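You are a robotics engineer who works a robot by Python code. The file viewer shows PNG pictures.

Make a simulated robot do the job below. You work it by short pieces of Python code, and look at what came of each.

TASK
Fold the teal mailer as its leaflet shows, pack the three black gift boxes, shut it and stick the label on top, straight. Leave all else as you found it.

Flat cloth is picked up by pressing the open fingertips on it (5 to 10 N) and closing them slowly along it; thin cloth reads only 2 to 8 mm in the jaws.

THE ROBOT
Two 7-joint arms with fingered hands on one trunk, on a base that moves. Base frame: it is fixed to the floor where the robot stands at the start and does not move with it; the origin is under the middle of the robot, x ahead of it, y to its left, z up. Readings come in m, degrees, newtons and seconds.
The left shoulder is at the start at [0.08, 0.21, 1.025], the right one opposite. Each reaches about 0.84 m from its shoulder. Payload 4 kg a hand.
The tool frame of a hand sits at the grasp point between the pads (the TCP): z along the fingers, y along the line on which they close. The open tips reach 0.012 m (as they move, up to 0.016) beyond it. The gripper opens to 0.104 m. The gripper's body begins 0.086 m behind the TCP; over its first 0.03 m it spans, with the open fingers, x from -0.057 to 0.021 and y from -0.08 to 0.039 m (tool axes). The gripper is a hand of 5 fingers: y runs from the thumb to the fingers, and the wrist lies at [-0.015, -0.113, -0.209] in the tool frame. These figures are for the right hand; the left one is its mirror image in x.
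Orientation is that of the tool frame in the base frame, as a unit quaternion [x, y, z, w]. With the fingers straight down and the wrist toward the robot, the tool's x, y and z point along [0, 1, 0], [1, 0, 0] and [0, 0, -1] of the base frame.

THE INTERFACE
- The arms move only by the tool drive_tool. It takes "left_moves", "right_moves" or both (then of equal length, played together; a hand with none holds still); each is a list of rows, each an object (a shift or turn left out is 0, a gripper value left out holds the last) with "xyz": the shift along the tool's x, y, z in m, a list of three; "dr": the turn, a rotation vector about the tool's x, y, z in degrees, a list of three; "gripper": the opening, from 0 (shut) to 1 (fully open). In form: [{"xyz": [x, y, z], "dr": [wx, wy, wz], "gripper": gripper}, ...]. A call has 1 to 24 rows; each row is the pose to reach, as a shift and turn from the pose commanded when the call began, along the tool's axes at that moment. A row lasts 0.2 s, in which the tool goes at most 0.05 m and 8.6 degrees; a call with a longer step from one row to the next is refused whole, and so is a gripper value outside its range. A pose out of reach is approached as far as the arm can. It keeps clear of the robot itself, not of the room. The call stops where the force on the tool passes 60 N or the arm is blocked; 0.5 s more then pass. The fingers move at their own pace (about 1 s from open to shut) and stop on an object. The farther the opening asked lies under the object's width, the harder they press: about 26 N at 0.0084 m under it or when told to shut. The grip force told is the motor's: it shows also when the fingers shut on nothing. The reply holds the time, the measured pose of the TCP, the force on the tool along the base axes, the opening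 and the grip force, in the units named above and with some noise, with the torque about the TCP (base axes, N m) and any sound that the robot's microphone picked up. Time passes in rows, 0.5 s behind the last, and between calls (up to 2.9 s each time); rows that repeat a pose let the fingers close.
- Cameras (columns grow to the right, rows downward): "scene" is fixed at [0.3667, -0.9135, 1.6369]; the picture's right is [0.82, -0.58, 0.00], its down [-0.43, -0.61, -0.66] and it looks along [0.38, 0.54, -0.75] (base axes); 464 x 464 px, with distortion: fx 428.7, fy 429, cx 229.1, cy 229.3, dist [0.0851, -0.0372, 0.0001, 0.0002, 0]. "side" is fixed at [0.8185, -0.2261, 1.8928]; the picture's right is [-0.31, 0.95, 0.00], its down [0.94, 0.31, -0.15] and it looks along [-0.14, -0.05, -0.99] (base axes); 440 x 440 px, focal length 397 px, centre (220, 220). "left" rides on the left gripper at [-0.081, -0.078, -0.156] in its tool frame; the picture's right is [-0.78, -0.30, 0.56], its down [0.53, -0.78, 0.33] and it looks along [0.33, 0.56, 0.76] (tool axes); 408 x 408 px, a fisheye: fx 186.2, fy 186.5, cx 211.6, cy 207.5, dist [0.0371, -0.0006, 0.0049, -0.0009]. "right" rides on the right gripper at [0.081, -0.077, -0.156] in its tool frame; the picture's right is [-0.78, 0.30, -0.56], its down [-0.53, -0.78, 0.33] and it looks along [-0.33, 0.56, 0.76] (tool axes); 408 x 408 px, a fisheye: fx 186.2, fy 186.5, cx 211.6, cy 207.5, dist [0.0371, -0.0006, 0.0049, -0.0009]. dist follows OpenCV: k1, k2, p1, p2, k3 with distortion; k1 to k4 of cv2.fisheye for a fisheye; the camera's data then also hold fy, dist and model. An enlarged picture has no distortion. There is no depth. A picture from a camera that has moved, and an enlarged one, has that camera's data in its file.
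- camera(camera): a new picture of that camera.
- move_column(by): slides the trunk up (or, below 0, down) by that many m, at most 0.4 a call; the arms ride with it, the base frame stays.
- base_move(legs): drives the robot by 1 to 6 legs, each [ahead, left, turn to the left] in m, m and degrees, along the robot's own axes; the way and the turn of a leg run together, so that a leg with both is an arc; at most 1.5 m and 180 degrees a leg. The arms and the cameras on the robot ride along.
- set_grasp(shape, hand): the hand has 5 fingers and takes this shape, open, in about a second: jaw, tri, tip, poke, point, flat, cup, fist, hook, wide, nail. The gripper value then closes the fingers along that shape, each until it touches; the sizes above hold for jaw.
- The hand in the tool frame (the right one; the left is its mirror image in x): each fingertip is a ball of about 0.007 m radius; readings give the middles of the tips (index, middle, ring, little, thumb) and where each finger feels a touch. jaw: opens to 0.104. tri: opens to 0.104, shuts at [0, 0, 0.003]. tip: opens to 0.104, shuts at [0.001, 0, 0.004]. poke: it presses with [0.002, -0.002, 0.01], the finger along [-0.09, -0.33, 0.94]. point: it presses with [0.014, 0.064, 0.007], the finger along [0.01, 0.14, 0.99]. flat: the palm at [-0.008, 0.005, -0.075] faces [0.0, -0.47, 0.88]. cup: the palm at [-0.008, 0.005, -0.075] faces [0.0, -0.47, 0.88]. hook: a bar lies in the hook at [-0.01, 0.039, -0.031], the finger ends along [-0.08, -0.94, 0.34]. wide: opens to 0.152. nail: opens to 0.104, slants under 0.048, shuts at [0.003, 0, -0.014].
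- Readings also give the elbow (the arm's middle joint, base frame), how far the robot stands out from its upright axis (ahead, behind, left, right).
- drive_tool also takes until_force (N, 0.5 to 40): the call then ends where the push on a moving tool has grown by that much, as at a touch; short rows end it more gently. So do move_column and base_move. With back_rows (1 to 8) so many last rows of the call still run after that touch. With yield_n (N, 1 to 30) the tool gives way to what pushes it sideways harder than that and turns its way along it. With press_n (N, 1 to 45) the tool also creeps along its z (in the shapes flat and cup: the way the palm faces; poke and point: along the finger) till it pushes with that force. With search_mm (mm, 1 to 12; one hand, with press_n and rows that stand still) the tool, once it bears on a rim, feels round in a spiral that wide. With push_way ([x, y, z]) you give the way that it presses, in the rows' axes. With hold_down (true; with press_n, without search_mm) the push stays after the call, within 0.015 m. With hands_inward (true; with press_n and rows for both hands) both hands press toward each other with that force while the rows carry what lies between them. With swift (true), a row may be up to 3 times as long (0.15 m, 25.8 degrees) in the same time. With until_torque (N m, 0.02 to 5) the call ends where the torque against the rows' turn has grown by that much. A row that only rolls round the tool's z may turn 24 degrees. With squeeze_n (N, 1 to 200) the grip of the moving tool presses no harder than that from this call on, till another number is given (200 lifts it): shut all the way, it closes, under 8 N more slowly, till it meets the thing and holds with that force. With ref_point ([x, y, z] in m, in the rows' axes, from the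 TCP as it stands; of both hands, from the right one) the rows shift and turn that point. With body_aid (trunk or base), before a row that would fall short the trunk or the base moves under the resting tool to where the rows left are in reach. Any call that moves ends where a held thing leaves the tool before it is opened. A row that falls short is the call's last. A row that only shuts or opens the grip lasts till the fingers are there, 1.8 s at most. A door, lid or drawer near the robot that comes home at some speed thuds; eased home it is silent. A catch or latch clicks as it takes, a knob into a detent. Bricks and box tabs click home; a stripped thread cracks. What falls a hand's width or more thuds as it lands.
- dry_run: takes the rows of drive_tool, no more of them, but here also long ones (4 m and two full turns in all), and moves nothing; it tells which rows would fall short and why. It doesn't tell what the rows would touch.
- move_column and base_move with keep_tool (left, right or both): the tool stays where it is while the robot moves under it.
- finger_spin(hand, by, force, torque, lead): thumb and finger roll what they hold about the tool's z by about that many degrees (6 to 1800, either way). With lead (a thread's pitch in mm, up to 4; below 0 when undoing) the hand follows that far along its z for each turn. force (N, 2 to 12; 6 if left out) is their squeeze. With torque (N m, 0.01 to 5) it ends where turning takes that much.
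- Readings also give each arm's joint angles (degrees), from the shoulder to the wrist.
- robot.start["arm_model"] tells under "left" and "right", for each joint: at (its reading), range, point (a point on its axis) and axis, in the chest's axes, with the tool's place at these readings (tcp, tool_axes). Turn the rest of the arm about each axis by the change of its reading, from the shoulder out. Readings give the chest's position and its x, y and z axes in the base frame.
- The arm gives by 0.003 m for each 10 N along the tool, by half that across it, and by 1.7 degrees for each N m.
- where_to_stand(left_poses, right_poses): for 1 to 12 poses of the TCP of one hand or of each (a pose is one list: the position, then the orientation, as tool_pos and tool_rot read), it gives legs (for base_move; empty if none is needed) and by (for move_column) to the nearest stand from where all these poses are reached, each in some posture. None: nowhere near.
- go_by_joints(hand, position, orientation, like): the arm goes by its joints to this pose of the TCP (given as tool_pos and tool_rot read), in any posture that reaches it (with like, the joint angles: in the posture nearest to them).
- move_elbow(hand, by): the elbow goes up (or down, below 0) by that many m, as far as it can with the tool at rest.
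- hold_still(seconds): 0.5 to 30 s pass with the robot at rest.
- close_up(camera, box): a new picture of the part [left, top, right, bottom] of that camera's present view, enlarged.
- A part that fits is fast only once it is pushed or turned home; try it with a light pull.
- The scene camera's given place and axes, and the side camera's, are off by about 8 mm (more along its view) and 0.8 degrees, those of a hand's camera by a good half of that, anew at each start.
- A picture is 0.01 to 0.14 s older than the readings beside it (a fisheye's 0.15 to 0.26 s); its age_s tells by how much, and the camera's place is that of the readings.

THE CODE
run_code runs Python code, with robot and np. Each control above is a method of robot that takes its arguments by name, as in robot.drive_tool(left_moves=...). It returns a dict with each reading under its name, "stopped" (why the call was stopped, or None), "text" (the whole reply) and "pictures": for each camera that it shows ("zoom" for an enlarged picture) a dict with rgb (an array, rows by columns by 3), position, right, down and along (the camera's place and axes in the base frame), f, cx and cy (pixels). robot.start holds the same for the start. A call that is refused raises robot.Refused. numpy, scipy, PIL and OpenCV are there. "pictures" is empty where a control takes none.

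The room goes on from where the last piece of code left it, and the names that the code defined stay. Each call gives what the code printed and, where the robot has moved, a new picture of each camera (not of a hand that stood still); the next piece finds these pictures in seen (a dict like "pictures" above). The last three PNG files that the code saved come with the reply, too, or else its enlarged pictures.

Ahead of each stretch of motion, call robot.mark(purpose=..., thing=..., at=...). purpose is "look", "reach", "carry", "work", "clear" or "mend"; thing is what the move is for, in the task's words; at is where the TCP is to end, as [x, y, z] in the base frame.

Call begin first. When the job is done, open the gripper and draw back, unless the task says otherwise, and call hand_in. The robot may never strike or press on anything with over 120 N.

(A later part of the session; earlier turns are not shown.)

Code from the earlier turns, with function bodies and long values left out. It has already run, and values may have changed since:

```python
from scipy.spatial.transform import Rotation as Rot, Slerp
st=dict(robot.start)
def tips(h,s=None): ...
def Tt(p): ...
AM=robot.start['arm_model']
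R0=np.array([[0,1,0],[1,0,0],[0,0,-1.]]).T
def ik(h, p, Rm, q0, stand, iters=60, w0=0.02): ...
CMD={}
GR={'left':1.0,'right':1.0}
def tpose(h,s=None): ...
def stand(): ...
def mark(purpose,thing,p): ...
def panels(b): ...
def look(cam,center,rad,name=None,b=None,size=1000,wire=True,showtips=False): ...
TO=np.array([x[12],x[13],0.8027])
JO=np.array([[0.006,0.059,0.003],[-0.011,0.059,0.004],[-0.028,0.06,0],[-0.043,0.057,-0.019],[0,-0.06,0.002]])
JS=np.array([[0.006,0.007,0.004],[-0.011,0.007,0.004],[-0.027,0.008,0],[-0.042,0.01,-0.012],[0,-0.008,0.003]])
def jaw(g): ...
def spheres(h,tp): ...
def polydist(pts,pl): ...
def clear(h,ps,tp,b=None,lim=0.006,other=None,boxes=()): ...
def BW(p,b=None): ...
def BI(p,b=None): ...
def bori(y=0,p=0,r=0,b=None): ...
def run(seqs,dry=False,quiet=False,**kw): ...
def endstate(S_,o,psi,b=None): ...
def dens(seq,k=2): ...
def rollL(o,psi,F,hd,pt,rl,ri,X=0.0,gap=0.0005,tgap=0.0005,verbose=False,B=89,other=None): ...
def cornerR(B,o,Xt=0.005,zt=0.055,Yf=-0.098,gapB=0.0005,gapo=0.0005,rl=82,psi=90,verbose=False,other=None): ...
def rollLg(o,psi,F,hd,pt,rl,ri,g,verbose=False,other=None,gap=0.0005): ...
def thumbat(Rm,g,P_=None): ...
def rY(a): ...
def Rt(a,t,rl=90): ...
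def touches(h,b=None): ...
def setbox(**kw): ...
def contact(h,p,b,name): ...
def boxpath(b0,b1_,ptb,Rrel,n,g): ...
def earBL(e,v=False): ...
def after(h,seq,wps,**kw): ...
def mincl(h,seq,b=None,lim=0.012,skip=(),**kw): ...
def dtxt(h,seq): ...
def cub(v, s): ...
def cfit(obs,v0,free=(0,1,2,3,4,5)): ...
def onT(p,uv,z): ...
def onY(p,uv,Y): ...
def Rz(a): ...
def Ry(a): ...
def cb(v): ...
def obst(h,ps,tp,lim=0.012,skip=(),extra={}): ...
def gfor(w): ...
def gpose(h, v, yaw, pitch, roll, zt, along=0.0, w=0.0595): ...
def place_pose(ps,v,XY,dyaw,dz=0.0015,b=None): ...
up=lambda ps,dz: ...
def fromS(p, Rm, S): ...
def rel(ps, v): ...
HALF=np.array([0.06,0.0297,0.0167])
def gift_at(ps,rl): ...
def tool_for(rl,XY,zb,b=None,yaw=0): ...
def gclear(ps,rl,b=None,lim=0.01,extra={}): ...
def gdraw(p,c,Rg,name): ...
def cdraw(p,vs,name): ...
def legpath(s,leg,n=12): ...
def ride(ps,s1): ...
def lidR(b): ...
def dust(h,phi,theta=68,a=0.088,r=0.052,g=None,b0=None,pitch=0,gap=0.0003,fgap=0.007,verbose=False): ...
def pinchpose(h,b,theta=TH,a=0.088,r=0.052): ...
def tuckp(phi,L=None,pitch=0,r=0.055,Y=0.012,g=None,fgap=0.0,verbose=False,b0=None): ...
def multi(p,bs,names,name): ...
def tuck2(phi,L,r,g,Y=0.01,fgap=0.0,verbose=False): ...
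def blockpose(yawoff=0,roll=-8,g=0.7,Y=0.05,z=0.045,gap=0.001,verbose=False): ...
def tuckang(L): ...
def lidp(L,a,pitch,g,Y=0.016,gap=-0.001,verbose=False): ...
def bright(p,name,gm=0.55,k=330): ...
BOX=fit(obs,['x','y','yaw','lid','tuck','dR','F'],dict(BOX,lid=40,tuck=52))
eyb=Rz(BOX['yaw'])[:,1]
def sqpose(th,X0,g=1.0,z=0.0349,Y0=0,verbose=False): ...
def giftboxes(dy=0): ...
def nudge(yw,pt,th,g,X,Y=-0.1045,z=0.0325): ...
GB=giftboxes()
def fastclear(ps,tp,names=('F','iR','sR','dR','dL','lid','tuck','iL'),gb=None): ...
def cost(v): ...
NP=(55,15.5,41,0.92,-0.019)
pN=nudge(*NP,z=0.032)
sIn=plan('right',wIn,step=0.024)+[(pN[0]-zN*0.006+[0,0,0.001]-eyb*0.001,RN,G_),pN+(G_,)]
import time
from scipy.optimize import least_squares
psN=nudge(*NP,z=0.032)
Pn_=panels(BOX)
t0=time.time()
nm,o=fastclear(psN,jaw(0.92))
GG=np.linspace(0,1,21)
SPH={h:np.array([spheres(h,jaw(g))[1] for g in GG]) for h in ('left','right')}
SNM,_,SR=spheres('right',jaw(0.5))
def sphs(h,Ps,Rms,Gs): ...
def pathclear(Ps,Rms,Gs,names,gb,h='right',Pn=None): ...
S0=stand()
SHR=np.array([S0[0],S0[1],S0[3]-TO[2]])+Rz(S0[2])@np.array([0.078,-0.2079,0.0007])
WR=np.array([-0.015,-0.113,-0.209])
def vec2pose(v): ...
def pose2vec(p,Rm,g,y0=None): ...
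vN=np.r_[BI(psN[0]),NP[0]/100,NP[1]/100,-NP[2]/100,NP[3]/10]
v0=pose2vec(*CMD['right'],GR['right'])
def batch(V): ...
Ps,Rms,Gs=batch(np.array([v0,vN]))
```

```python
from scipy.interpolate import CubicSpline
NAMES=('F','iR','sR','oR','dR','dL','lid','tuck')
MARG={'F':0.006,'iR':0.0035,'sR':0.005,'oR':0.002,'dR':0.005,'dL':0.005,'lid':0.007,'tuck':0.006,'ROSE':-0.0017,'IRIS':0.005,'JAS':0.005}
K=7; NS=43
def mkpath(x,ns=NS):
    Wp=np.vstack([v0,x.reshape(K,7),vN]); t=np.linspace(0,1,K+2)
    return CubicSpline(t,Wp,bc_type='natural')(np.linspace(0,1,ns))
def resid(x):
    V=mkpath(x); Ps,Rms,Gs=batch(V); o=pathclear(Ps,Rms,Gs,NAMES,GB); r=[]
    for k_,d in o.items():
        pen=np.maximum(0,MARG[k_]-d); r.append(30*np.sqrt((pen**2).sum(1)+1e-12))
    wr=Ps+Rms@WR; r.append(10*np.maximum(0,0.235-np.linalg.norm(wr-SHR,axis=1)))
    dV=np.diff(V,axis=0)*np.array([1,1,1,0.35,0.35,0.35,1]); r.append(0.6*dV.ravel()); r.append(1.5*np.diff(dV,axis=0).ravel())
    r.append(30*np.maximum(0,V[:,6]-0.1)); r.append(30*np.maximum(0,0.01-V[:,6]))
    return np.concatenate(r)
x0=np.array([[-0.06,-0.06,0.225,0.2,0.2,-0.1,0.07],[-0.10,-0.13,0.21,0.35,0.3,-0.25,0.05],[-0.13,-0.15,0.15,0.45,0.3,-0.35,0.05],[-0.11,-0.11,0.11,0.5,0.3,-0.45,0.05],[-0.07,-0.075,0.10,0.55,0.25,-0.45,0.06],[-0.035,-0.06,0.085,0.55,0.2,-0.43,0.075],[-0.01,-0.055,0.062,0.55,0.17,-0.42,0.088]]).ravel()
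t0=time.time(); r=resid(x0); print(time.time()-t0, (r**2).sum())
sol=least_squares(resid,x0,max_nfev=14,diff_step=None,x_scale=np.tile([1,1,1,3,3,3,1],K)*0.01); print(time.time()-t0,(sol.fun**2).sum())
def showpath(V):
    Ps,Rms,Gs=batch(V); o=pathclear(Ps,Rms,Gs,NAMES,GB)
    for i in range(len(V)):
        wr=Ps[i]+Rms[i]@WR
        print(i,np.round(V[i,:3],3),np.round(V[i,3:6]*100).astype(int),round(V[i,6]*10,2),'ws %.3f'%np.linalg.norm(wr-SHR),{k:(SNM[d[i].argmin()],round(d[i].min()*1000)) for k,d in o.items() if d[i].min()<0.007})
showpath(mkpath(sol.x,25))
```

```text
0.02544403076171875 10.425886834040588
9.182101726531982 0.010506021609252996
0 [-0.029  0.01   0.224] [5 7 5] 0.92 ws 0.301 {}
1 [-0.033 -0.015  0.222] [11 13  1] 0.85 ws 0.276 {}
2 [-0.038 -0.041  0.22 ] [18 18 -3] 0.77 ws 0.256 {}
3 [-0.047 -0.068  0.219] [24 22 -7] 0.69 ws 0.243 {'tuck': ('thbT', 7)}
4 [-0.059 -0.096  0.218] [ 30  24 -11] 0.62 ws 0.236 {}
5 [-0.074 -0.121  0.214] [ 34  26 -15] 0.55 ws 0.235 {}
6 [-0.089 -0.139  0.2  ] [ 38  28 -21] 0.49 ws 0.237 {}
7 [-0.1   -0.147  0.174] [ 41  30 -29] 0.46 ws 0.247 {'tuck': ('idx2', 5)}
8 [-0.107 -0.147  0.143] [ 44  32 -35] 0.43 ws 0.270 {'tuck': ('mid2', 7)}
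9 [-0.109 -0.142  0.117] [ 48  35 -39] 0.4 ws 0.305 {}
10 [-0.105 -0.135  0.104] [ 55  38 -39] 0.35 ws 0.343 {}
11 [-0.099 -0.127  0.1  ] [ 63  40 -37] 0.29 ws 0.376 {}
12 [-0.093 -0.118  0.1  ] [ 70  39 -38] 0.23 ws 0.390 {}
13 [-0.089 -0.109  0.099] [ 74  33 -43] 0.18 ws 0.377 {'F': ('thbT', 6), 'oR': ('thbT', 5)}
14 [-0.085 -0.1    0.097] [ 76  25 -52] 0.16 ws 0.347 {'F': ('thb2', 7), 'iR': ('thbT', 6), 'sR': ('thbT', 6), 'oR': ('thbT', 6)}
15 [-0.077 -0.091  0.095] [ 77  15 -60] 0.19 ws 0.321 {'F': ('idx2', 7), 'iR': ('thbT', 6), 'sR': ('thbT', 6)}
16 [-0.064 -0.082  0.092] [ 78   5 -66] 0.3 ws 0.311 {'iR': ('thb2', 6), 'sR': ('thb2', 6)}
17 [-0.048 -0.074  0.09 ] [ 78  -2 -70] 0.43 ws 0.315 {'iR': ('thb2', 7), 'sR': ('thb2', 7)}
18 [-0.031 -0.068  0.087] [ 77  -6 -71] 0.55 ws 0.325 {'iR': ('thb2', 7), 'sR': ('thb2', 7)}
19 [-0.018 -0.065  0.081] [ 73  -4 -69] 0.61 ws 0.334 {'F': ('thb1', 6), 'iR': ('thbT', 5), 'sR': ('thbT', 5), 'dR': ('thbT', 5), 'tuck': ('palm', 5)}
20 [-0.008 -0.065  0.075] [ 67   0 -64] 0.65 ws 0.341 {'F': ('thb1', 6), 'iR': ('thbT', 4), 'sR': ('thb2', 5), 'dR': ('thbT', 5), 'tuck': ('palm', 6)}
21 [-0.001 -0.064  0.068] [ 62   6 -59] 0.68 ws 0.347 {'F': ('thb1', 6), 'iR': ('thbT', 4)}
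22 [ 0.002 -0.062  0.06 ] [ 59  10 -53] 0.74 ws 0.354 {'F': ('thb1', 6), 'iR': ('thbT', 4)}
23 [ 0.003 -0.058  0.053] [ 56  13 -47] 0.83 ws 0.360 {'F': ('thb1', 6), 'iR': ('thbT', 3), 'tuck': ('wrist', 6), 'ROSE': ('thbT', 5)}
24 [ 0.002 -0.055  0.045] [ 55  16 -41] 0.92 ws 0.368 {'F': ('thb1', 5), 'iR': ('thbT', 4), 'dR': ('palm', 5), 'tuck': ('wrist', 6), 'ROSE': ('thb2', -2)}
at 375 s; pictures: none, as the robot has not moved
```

```python
MARG={'F':0.0055,'iR':0.0035,'sR':0.005,'oR':0.004,'dR':0.004,'dL':0.005,'lid':0.006,'tuck':0.005,'ROSE':-0.0017,'IRIS':0.005,'JAS':0.005}
def resid(x):
    V=mkpath(x); Ps,Rms,Gs=batch(V); o=pathclear(Ps,Rms,Gs,NAMES,GB); r=[]
    for k_,d in o.items():
        pen=np.maximum(0,MARG[k_]-d); r.append(30*np.sqrt((pen**2).sum(1)+1e-12))
    wr=Ps+Rms@WR; r.append(10*np.maximum(0,0.24-np.linalg.norm(wr-SHR,axis=1)))
    dV=np.diff(V,axis=0)*np.array([1,1,1,0.5,0.5,0.5,1]); r.append(1.2*dV.ravel()); r.append(4*np.diff(dV,axis=0).ravel())
    r.append(30*np.maximum(0,V[:,6]-0.1)); r.append(30*np.maximum(0,0.01-V[:,6]))
    return np.concatenate(r)
t0=time.time(); sol=least_squares(resid,sol.x,max_nfev=45,x_scale=np.tile([1,1,1,3,3,3,1],K)*0.01); print(time.time()-t0,(sol.fun**2).sum())
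Vin=mkpath(sol.x,25); showpath(Vin)
def V2seq(V):
    Ps,Rms,Gs=batch(V); return [(Ps[i],Rms[i],float(np.clip(Gs[i],0,1))) for i in range(len(V))]
sIn=V2seq(Vin[1:]); print(dtxt('right',sIn))
q=st['right_joint angles']
for w in sIn[::2]+[sIn[-1]]:
    q,err,el,mg=ik('right',w[0],w[1],q,S0); print(np.round(q).astype(int),round(err,4),np.round(el,2),round(mg))
```

```text
47.08192253112793 0.027722874539176542
0 [-0.029  0.01   0.224] [5 7 5] 0.92 ws 0.301 {}
1 [-0.036 -0.019  0.221] [11 10  1] 0.83 ws 0.280 {}
2 [-0.043 -0.047  0.218] [16 13 -3] 0.75 ws 0.262 {}
3 [-0.05  -0.075  0.214] [22 15 -7] 0.66 ws 0.249 {}
4 [-0.058 -0.1    0.209] [ 27  18 -11] 0.58 ws 0.241 {}
5 [-0.066 -0.122  0.202] [ 32  20 -15] 0.5 ws 0.240 {}
6 [-0.075 -0.139  0.192] [ 37  21 -20] 0.42 ws 0.243 {'tuck': ('idxT', 4)}
7 [-0.085 -0.148  0.179] [ 41  23 -24] 0.37 ws 0.249 {'tuck': ('idx2', 5)}
8 [-0.093 -0.151  0.165] [ 46  24 -29] 0.32 ws 0.255 {'tuck': ('idx2', 6)}
9 [-0.099 -0.149  0.149] [ 50  24 -34] 0.29 ws 0.263 {'tuck': ('mid2', 6)}
10 [-0.102 -0.144  0.134] [ 53  24 -38] 0.27 ws 0.272 {'tuck': ('mid1', 7)}
11 [-0.102 -0.135  0.121] [ 57  23 -43] 0.26 ws 0.280 {'tuck': ('rng1', 6)}
12 [-0.098 -0.125  0.111] [ 59  22 -48] 0.26 ws 0.286 {}
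13 [-0.092 -0.112  0.104] [ 61  21 -52] 0.28 ws 0.291 {'tuck': ('lit1', 5)}
14 [-0.083 -0.099  0.1  ] [ 63  19 -56] 0.31 ws 0.296 {'tuck': ('lit1', 6)}
15 [-0.071 -0.087  0.097] [ 64  17 -60] 0.37 ws 0.303 {'iR': ('thbT', 5), 'sR': ('thbT', 5), 'tuck': ('lit1', 6)}
16 [-0.057 -0.077  0.095] [ 65  15 -64] 0.45 ws 0.312 {'iR': ('thb2', 5), 'sR': ('thb2', 5), 'tuck': ('palm', 6)}
17 [-0.042 -0.068  0.092] [ 66  14 -67] 0.55 ws 0.324 {'iR': ('thb2', 5), 'sR': ('thb2', 5), 'tuck': ('palm', 6)}
18 [-0.028 -0.062  0.087] [ 66  13 -68] 0.64 ws 0.335 {'F': ('thb1', 6), 'iR': ('thb2', 5), 'sR': ('thb2', 5), 'tuck': ('palm', 6)}
19 [-0.016 -0.059  0.082] [ 65  12 -66] 0.71 ws 0.343 {'F': ('thb1', 5), 'iR': ('thb2', 5), 'sR': ('thb2', 5), 'dR': ('thbT', 4), 'tuck': ('palm', 4)}
20 [-0.006 -0.058  0.076] [ 64  12 -63] 0.76 ws 0.350 {'F': ('thb1', 5), 'iR': ('thb2', 5), 'sR': ('thb2', 6), 'dR': ('thb2', 6), 'tuck': ('palm', 6)}
21 [-0.    -0.057  0.068] [ 63  12 -58] 0.8 ws 0.355 {'F': ('thb1', 6), 'iR': ('thbT', 4)}
22 [ 0.003 -0.056  0.061] [ 60  13 -52] 0.84 ws 0.359 {'F': ('thb1', 7), 'iR': ('thbT', 4), 'lid': ('litT', 6)}
23 [ 0.003 -0.055  0.053] [ 58  14 -47] 0.88 ws 0.363 {'F': ('thb1', 6), 'iR': ('thbT', 3), 'lid': ('litT', 6), 'tuck': ('wrist', 6), 'ROSE': ('thbT', 4)}
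24 [ 0.002 -0.055  0.045] [ 55  16 -41] 0.92 ws 0.368 {'F': ('thb1', 5), 'iR': ('thbT', 4), 'dR': ('palm', 5), 'tuck': ('wrist', 6), 'ROSE': ('thb2', -2)}
every row is in reach
[ 26  46 -62 117  23 -91  35] 0.0 [-0.3  -0.21  0.21] 24
[ 48  41 -71 124  29 -78  13] 0.0 [-0.36 -0.27  0.2 ] 23
[ 73  34 -79 125  43 -66 -19] 0.0 [-0.45 -0.28  0.18] 22
[ 95  37 -96 124  61 -53 -48] 0.0 [-0.51 -0.3   0.19] 12
[  96   61 -116  120   80  -22  -68] 0.0 [-0.52 -0.38  0.29] 11
[  94   63 -125  117   99  -11 -100] 0.0 [-0.51 -0.39  0.3 ] 13
[  91   59 -130  115   93   -4 -107] 0.0 [-0.49 -0.38  0.29] 16
[  72   66 -136  112  109   21 -121] 0.0 [-0.4  -0.38  0.32] 11
[  62   62 -136  107  115   31 -131] 0.0 [-0.36 -0.36  0.3 ] 11
[  53   62 -132  103  123   35 -133] 0.0 [-0.32 -0.34  0.3 ] 15
[  45   68 -131  100  135   34 -127] 0.0 [-0.29 -0.32  0.33] 16
[  41   72 -131   98  143   32 -116] 0.0 [-0.27 -0.31  0.35] 16
[  39   74 -132   97  145   30 -110] 0.0 [-0.26 -0.3   0.36] 15
at 375 s; pictures: scene, side
```

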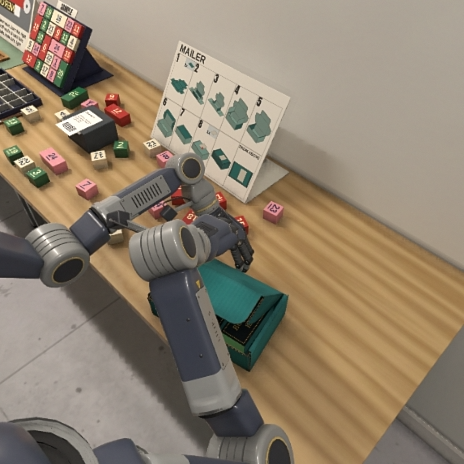

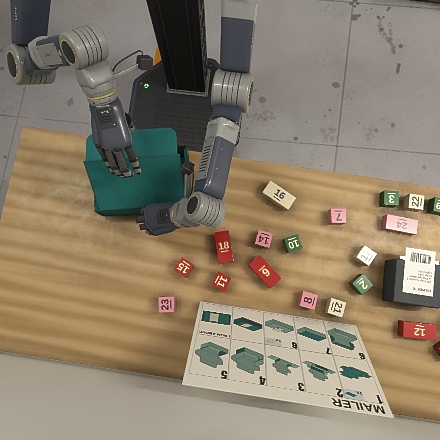

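```python
Ps,Rms,Gs=batch(Vin)
for i in (0,6,12,18,24): print(i,'cam',np.round(BI(Ps[i]+Rms[i]@np.array([0.081,-0.077,-0.156])),3), clear('right',(Ps[i],Rms[i]),jaw(Gs[i]),lim=0.003,other=('left',tpose('left'),jaw(0.7))))
mark('mend','ROSE gift box that blocks the dust flap',psN[0])
r=run({'right':sIn[:14]+[sIn[13]]},until_force=None) if False else run({'right':sIn[:14]})
pa=look('right',BW([0,0,0.05]),0.17,'a.png',wire=False)
pb=look('scene',BW([0,0,0.08]),0.2,'b.png',wire=True,showtips=True)
```

```text
0 cam [-0.131  0.07   0.375] {}
6 cam [-0.248 -0.123  0.275] {}
12 cam [-0.285 -0.164  0.129] {}
18 cam [-0.215 -0.097  0.064] {}
24 cam [-0.184 -0.066  0.09 ] {'OTHER rngT/idx2': 30}
t 378.4 stopped: None ["right joints allow a turn about the tool's z of: [120.0, -210.0]"]
   right [-0.1324 -0.0092  0.1029] [ 76.5  18.4 -56.3] F [-0.2  1.1 -0.3] open 0.0333 ff 0.1 q [78, -31, -44, 115, 51, -84, -147]
at 378 s; pictures: scene, right, side, a.png, b.png
```

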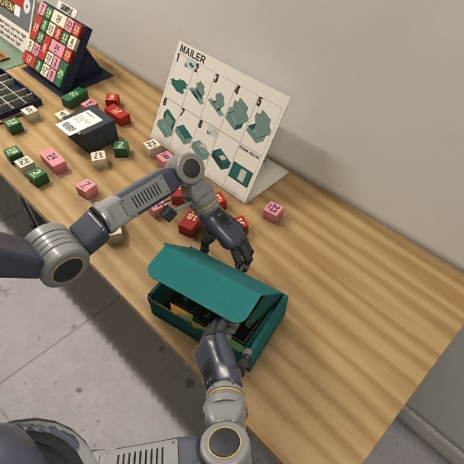

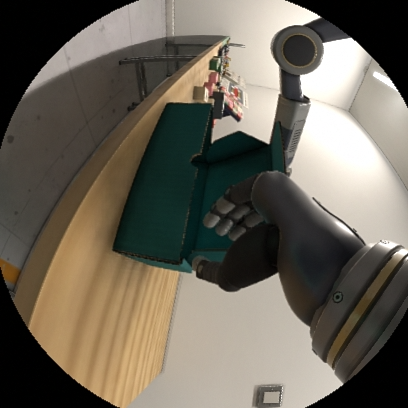

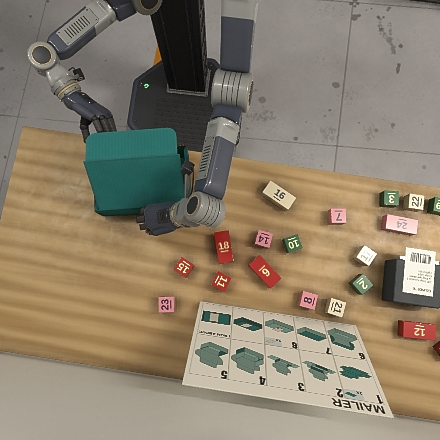

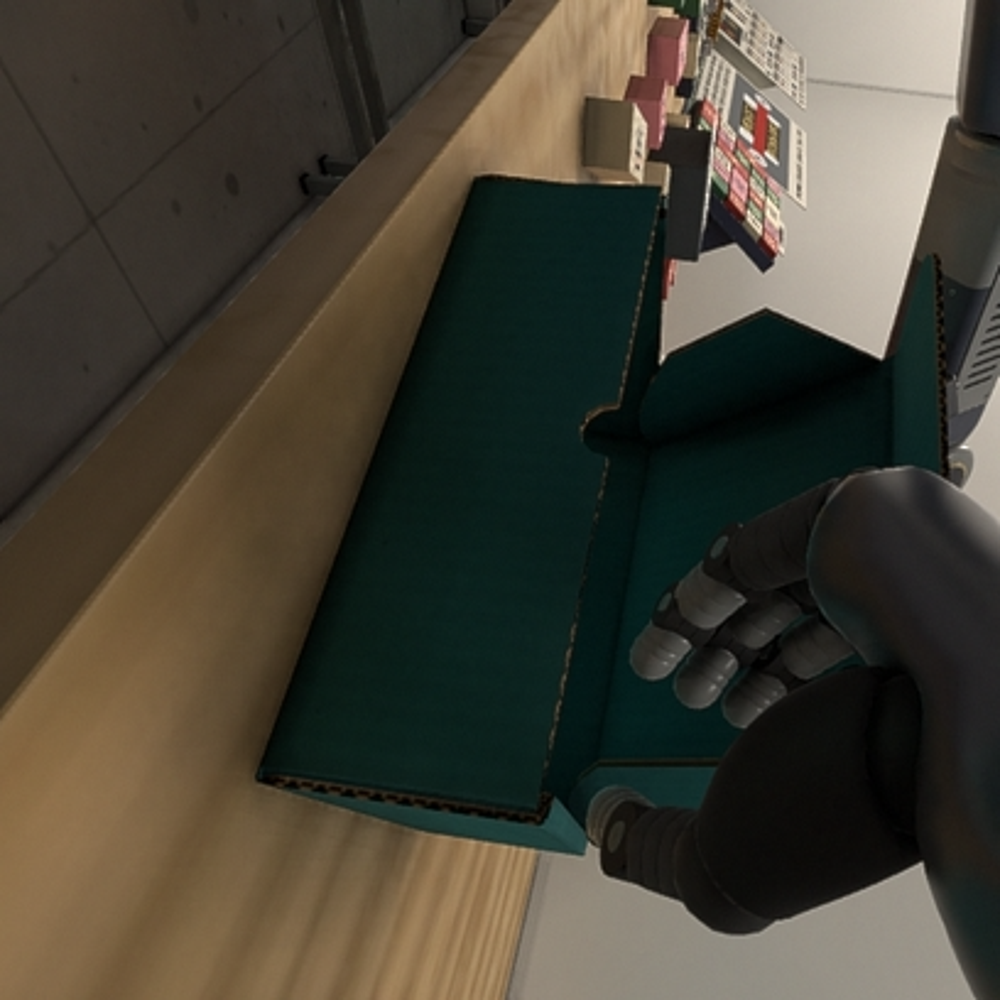

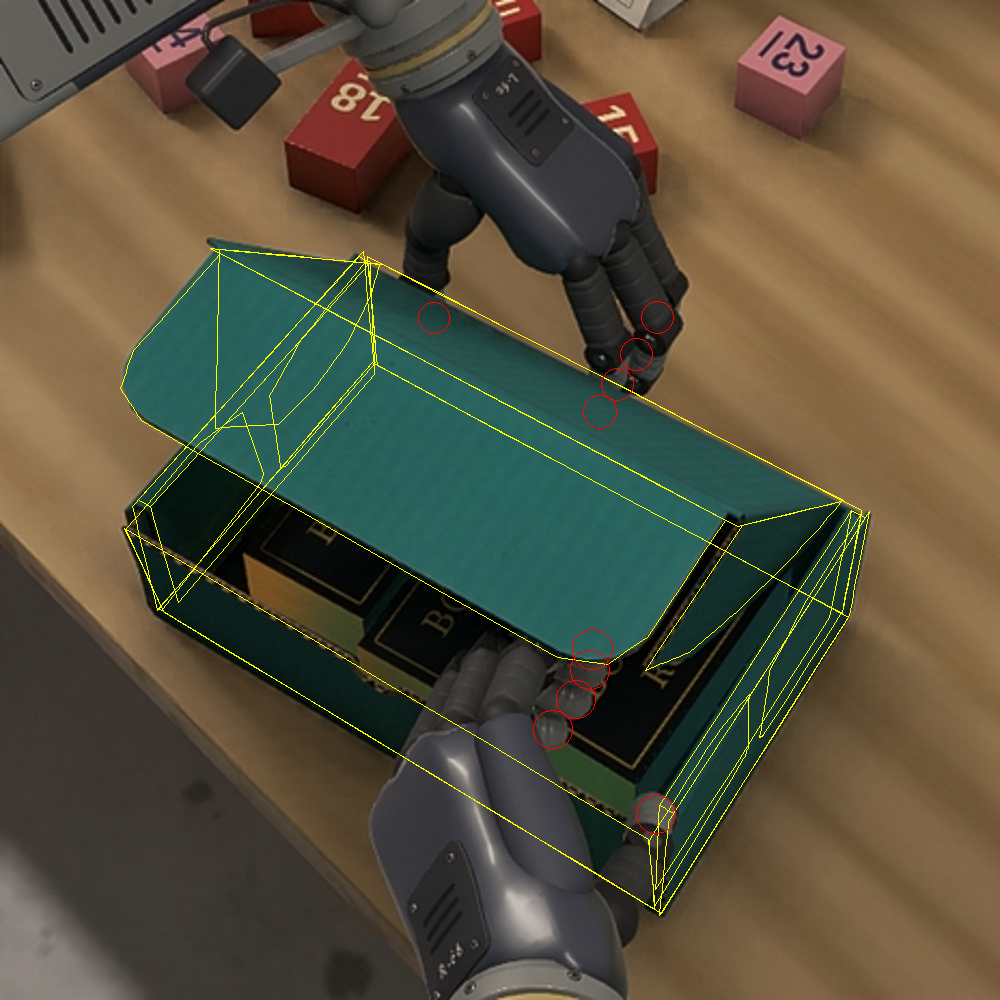

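```python
pc=look('scene',BW([-0.04,0,0.04]),0.135,'a.png',wire=False); bright(pc,'a.png')
print('JAS',np.round(BI(onT(pb,(243,554),0.035)),4),'ROSE',np.round(BI(onT(pb,(637,781),0.035)),4))
print(np.round(Tt(st['right_elbow']),3))
print(dtxt('right',sIn[14:]))
bright(pa,'b.png')
```

```text
JAS [-0.0515  0.0933  0.035 ] ROSE [-0.0503 -0.0946  0.035 ]
[-0.535  0.036  0.18 ]
every row is in reach
at 378 s; pictures: scene, side, a.png, b.png
```

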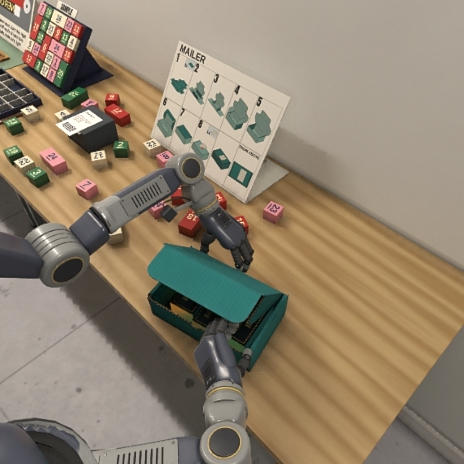

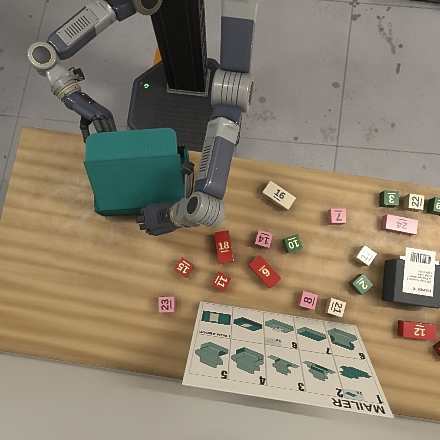

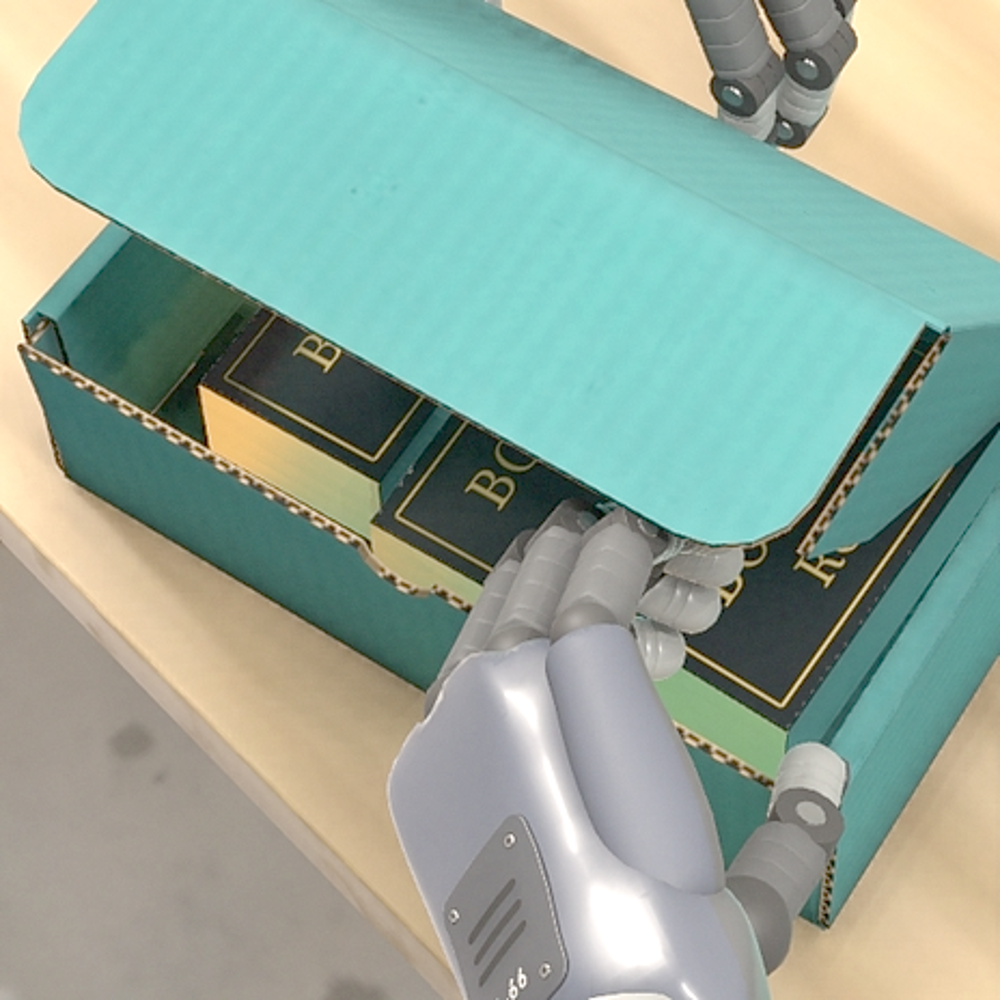

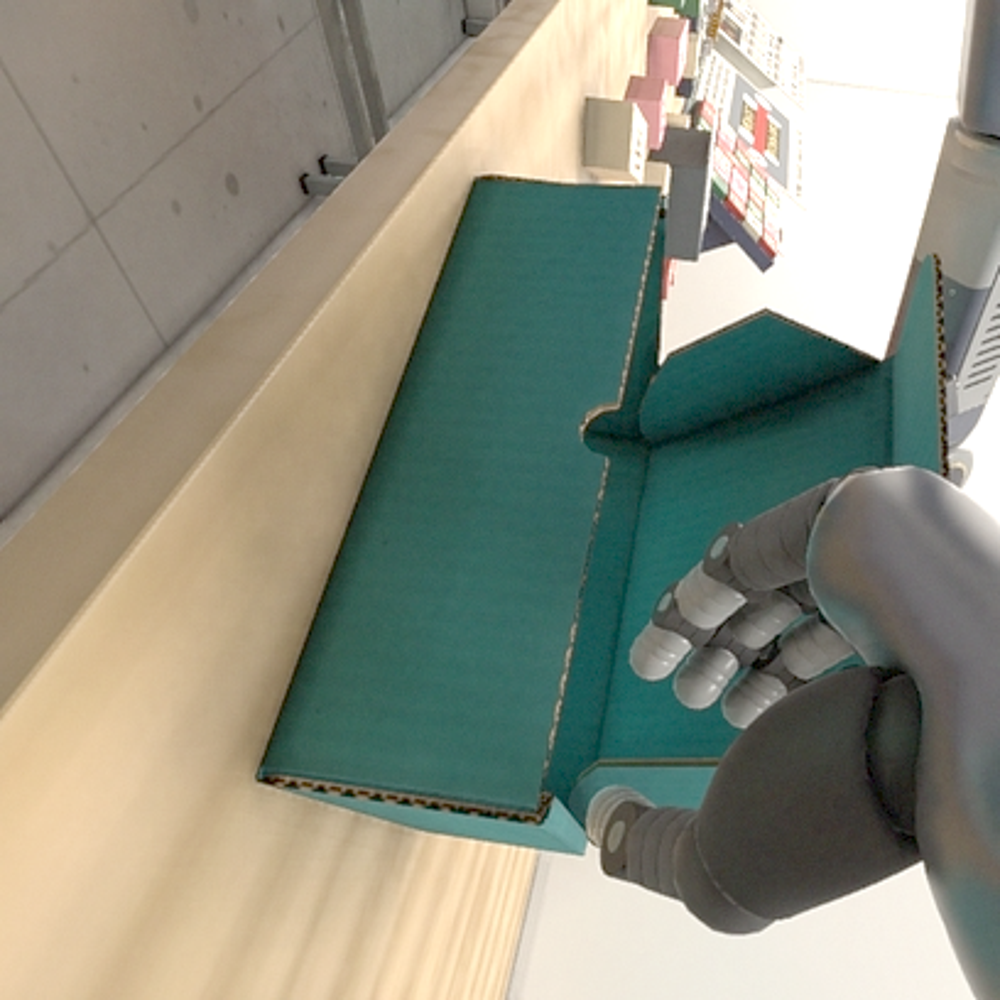

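```python
for n,uv in [('JAS FL',(198,384)),('JAS left back',(266,304)),('JAS FR',(379,483)),('JAS right back',(436,405)),('IRIS FL',(372,522)),('IRIS left back',(455,412)),('ROSE FR',(789,729)),('ROSE right back',(955,490))]:
    print(n,np.round(BI(onT(pc,uv,0.035)),4))
print('floor/inner wall',[np.round(BI(onT(pc,uv,0.0015)),4) for uv in [(153,410),(205,350)]])
pl=look('left',BW([0.0,0.10,0.09]),0.12,'a.png',wire=False); bright(pl,'a.png')
pa2=look('right',BW([0.0,0.10,0.11]),0.09,'b.png',wire=True)
ps_=look('side',BW([-0.02,0.10,0.07]),0.1,'c.png',wire=False); bright(ps_,'c.png')
```

```text
JAS FL [-0.0512  0.0936  0.035 ]
JAS left back [-0.0203  0.0937  0.035 ]
JAS FR [-0.0495  0.0339  0.035 ]
JAS right back [-0.0214  0.0351  0.035 ]
IRIS FL [-0.0601  0.0286  0.035 ]
IRIS left back [-0.0204  0.0295  0.035 ]
ROSE FR [-0.0511 -0.0953  0.035 ]
ROSE right back [ 0.0321 -0.0968  0.035 ]
floor/inner wall [array([-0.0499,  0.1148,  0.0015]), array([-0.026 ,  0.1147,  0.0015])]
at 378 s; pictures: a.png, b.png, c.png
```

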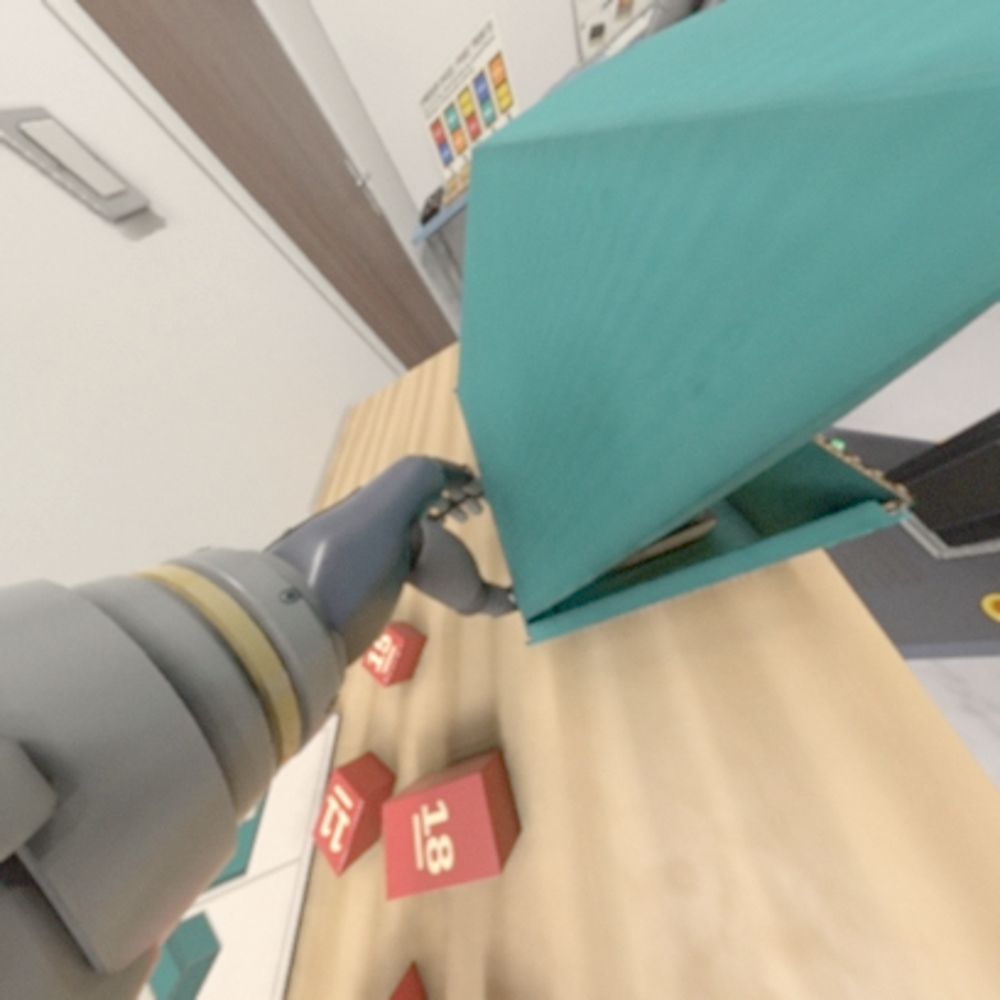

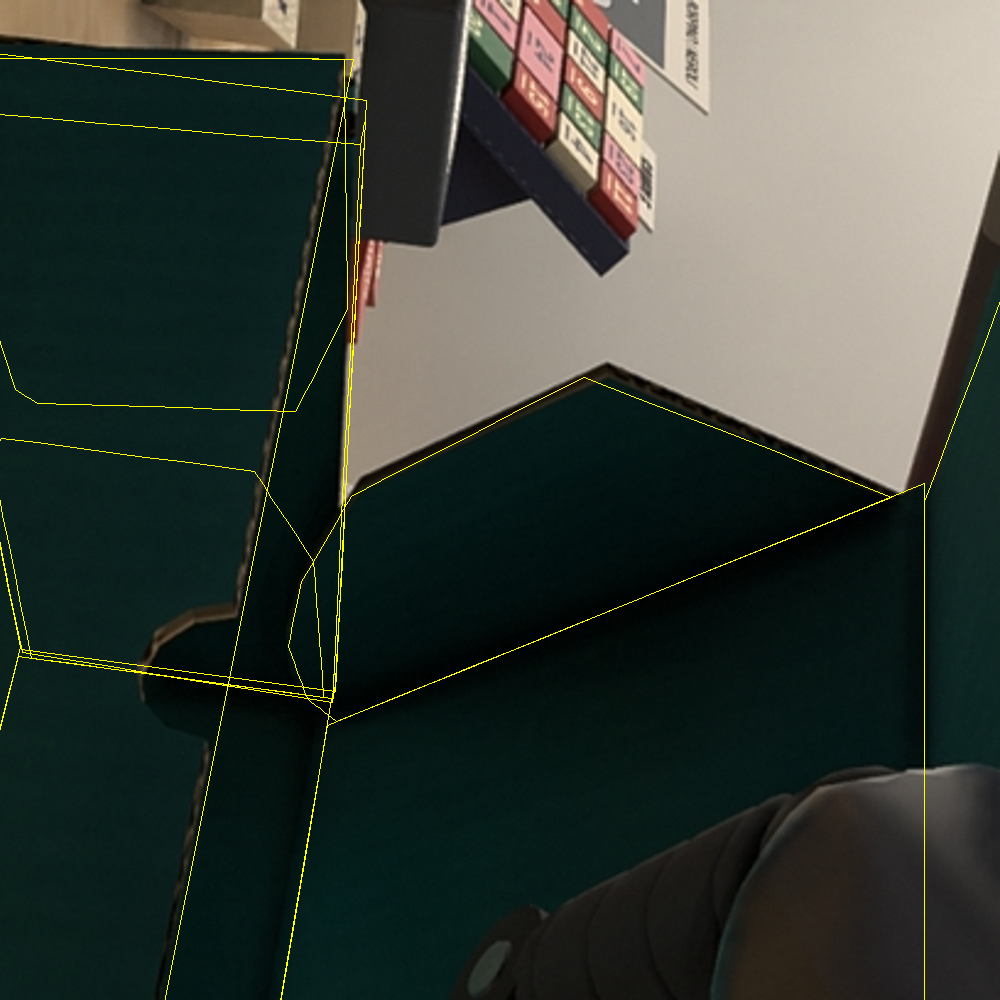

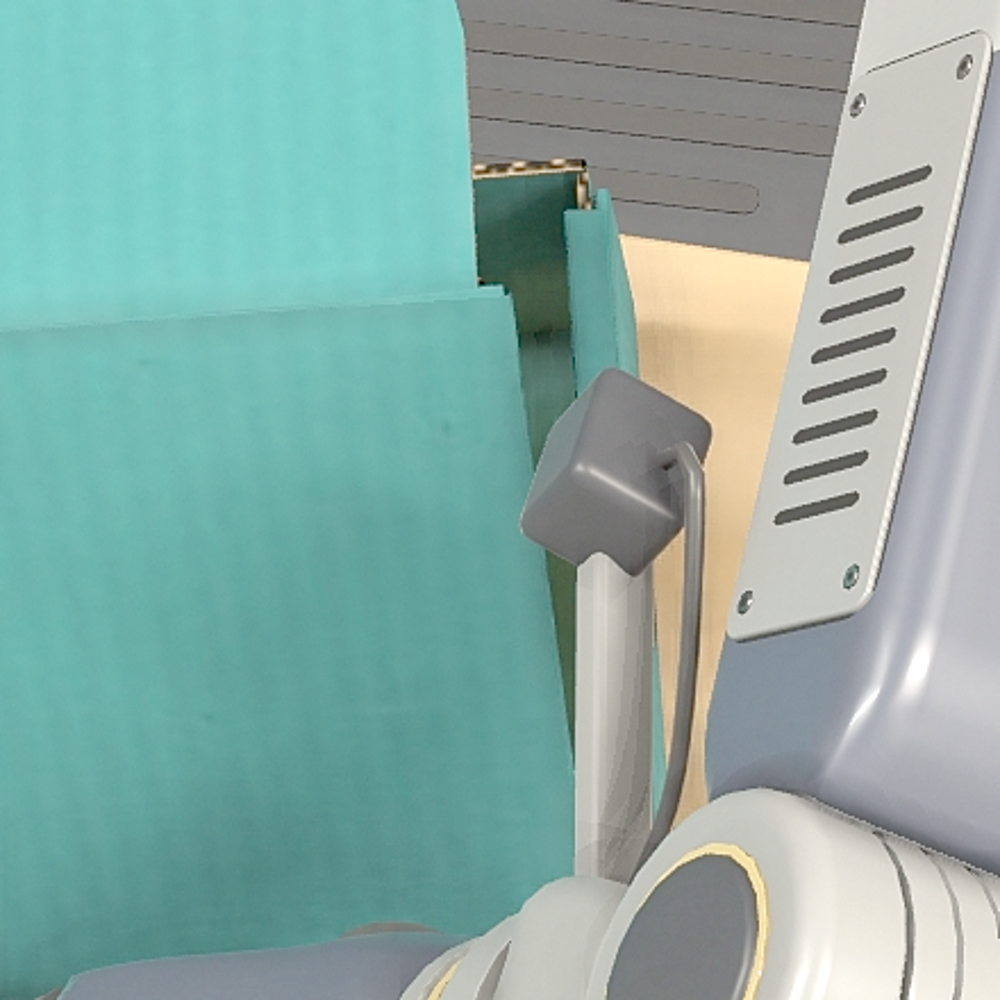

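```python
GB=[('ROSE',BW([0.009,-0.0664,0.0182]),BOX['yaw']-1.0,HALF),('IRIS',BW([0.0,-0.0003,0.0182]),BOX['yaw']+1,HALF),('JAS',BW([0.0095,0.0645,0.0182]),BOX['yaw']+0.5,HALF)]
from scipy.optimize import differential_evolution
ALLN=('F','iR','sR','dR','dL','lid','tuck','iL','sL','oL','eFL')
def jpose(a,Y=0.1045,z=0.033,tip=0):
    a=np.atleast_2d(a); V=np.zeros((len(a),7)); V[:,3:6]=a[:,:3]/100; V[:,6]=a[:,3]/10
    Ps,Rms,Gs=batch(V); tp=JS[tip]+(JO-JS)[tip]*Gs[:,None]
    tgt=np.array([BW([x_,Y,z]) for x_ in a[:,4]])
    return tgt-np.einsum('nij,nj->ni',Rms,tp),Rms,Gs
isT=np.array([n=='idxT' for n in SNM]); isI=np.array([n in('idxT','idx2') for n in SNM])
def jcost(A,verbose=False):
    a=A.T if A.ndim==2 else A[None]; Ps,Rms,Gs=jpose(a); c=np.zeros(len(a))
    for dy in (0,-0.007):
        o=pathclear(Ps+eyb*dy,Rms,Gs,ALLN,GB)
        for k_,d in o.items():
            d=d.copy()
            if k_=='JAS': d[:,isI]+=0.005-dy
            if k_ in('iL','sL'): d[:,isI]+=0.002
            c+=(np.maximum(0,0.005-d.min(1))**2)*1e6
            if verbose and d.min()<0.008: print(dy,k_,SNM[d[0].argmin()],round(d.min()*1000,1),end='; ')
    c+=((a[:,4]+0.005)/0.02)**2+((a[:,0]-55)/60)**2+((a[:,2]+45)/60)**2+((a[:,1]-15)/60)**2
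    return c if A.ndim==2 else c[0]
t0=time.time()
for seed in (0,1,2):
    s_=differential_evolution(jcost,[(-10,110),(-30,70),(-85,20),(0,1),(-0.048,0.0)],vectorized=True,updating='deferred',maxiter=45,popsize=16,seed=seed,polish=False)
    print(np.round(s_.x,3),round(s_.fun,2)); jcost(s_.x,True); P_,R_,G_=jpose(s_.x); print('\n  wrist',np.round(BI(P_[0]+R_[0]@WR),3),'cam',np.round(BI(P_[0]+R_[0]@np.array([0.085,-0.083,-0.164])),3),time.time()-t0)
```

```text
[ 51.659  14.465 -23.076   1.     -0.03 ] 164.46
0 F thbT 2.8; 0 dL rng2 3.5; 0 iL idx1 3.3; 0 sL mid1 6.0; 0 oL idx2 7.7; 0 eFL idx2 4.9; 0 JAS midT -3.5; -0.007 F thbT 2.8; -0.007 dL mid1 7.1; -0.007 JAS midT -3.6; 
  wrist [-0.201 -0.04   0.191] cam [-0.237  0.04   0.118] 5.66598105430603
[ 51.112  13.901 -23.704   0.999  -0.029] 163.37
0 F idx1 3.0; 0 dL rng2 2.7; 0 iL idx1 2.4; 0 sL mid1 5.2; 0 oL idx2 7.3; 0 eFL idx2 4.5; 0 JAS midT -3.4; -0.007 F idx1 3.0; -0.007 dL mid1 6.5; -0.007 JAS midT -3.5; 
  wrist [-0.203 -0.036  0.192] cam [-0.237  0.044  0.118] 11.961035013198853
[ 51.809  14.071 -23.663   0.999  -0.03 ] 163.34
0 F idx1 2.6; 0 dL rng2 3.1; 0 iL idx1 2.8; 0 sL mid1 5.4; 0 oL idx2 7.5; 0 eFL idx2 4.7; 0 JAS midT -3.4; -0.007 F idx1 2.6; -0.007 dL mid1 7.3; -0.007 JAS midT -3.5; 
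  wrist [-0.202 -0.038  0.191] cam [-0.238  0.041  0.118] 17.694997549057007
at 378 s; pictures: none, as the robot has not moved
```

```python
P_,R_,G_=jpose(s_.x); print(np.round([BI(P_[0]+R_[0]@t) for t in jaw(G_[0])],3))
ZJ=0.036
def jcost(A,verbose=False):
    a=A.T if A.ndim==2 else A[None]; Ps,Rms,Gs=jpose(a,Y=0.1035,z=ZJ); c=np.zeros(len(a))
    for dy in (0,-0.006):
        o=pathclear(Ps+eyb*dy,Rms,Gs,ALLN,GB)
        for k_,d in o.items():
            d=d.copy()
            if k_=='JAS': d[:,isI]+=0.005-dy; d+=0.003
            if k_ in('iL','sL'): d[:,isI]+=0.002
            c+=(np.maximum(0,0.005-d.min(1))**2)*1e6
            if verbose and d.min()<0.008: print(dy,k_,SNM[d[0].argmin()],round(d.min()*1000,1),end='; ')
    c+=((a[:,4]+0.005)/0.02)**2+((a[:,0]-55)/60)**2+((a[:,2]+45)/60)**2+((a[:,1]-15)/60)**2
    return c if A.ndim==2 else c[0]
SJ=[]
for yr in ((40,58),(58,75),(75,110)):
    s_=differential_evolution(jcost,[yr,(-30,60),(-75,0),(0,1),(-0.048,0.0)],vectorized=True,updating='deferred',maxiter=50,popsize=16,seed=0,polish=False); SJ.append(s_.x)
    print(np.round(s_.x,3),round(s_.fun,2)); jcost(s_.x,True); P_,R_,G_=jpose(s_.x,Y=0.1035,z=ZJ); print('\n  wrist',np.round(BI(P_[0]+R_[0]@WR),3),'thumb',np.round(BI(P_[0]+R_[0]@jaw(G_[0])[4]),3))
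```

```text
[[-0.03   0.105  0.033]
 [-0.018  0.095  0.039]
 [-0.007  0.086  0.05 ]
 [-0.006  0.076  0.072]
 [-0.089  0.003  0.01 ]]
[ 48.414  16.121 -23.332   1.     -0.028] 17.3
0 F idx1 4.5; 0 dL rng2 4.2; 0 iL idx1 3.7; 0 sL idx1 6.0; 0 eFL idx2 5.7; 0 JAS midT 2.5; -0.006 F idx1 4.5; -0.006 dL mid1 4.6; -0.006 JAS midT 2.5; 
  wrist [-0.209 -0.036  0.187] thumb [-0.09   0.006  0.009]
[ 58.04   10.931 -20.931   1.     -0.04 ] 28.2
0 F idx1 3.6; 0 dL rng2 4.2; 0 iL idx2 5.1; 0 sL mid2 6.4; 0 eFL idx2 6.3; 0 JAS midT 1.9; -0.006 F idx1 3.6; -0.006 JAS midT 1.8; 
  wrist [-0.187 -0.051  0.207] thumb [-0.091 -0.003  0.018]
[ 98.937  -5.474 -68.649   0.998  -0.045] 374.62
0 F mid1 -7.2; 0 iL mid2 -1.9; 0 sL rng2 2.3; 0 oL mid2 4.1; 0 eFL mid2 1.3; 0 IRIS thbT 3.7; -0.006 F mid1 -7.2; -0.006 iL mid2 4.1; -0.006 eFL mid2 7.3; -0.006 IRIS thbT 3.7; 
  wrist [-0.223 -0.077  0.138] thumb [-0.036 -0.015  0.046]
at 378 s; pictures: none, as the robot has not moved
```

```python
Vd=mkpath(sol.x,49)
seq=V2seq(Vd[[30,32,34,36,38,39,40,41,42,44,46,48]])
seq+=[seq[-1]]+[(psN[0]+eyb*d,psN[1],0.92) for d in (0.002,0.004,0.006,0.006)]
r=run({'right':seq})
print(np.round([BI(Tt(t)) for t in tips('right')],4))
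pc=look('scene',BW([-0.04,0,0.04]),0.135,'a.png',wire=False); bright(pc,'a.png')
pa=look('right',BW([-0.02,-0.05,0.05]),0.1,'b.png',wire=False); bright(pa,'b.png')
```

```text
t 381.9 stopped: None ['right_touch: [-, -, -, -, [0.0054, -0.0494, -0.0057]]', "right joints allow a turn about the tool's z of: [100.0, -20.0]"]
   right [-0.0605  0.0568  0.0442] [ 67.8  15.6 -41. ] F [ 0.7 -0.   0.5] open 0.0948 ff 0.0 q [92, -34, -72, 98, 28, -62, -126]
[[ 0.0232  0.0003  0.0491]
 [ 0.0328 -0.0068  0.0602]
 [ 0.0406 -0.0136  0.0734]
 [ 0.0371 -0.0175  0.0957]
 [-0.0204 -0.0999  0.0317]]
at 382 s; pictures: scene, right, side, a.png, b.png
```

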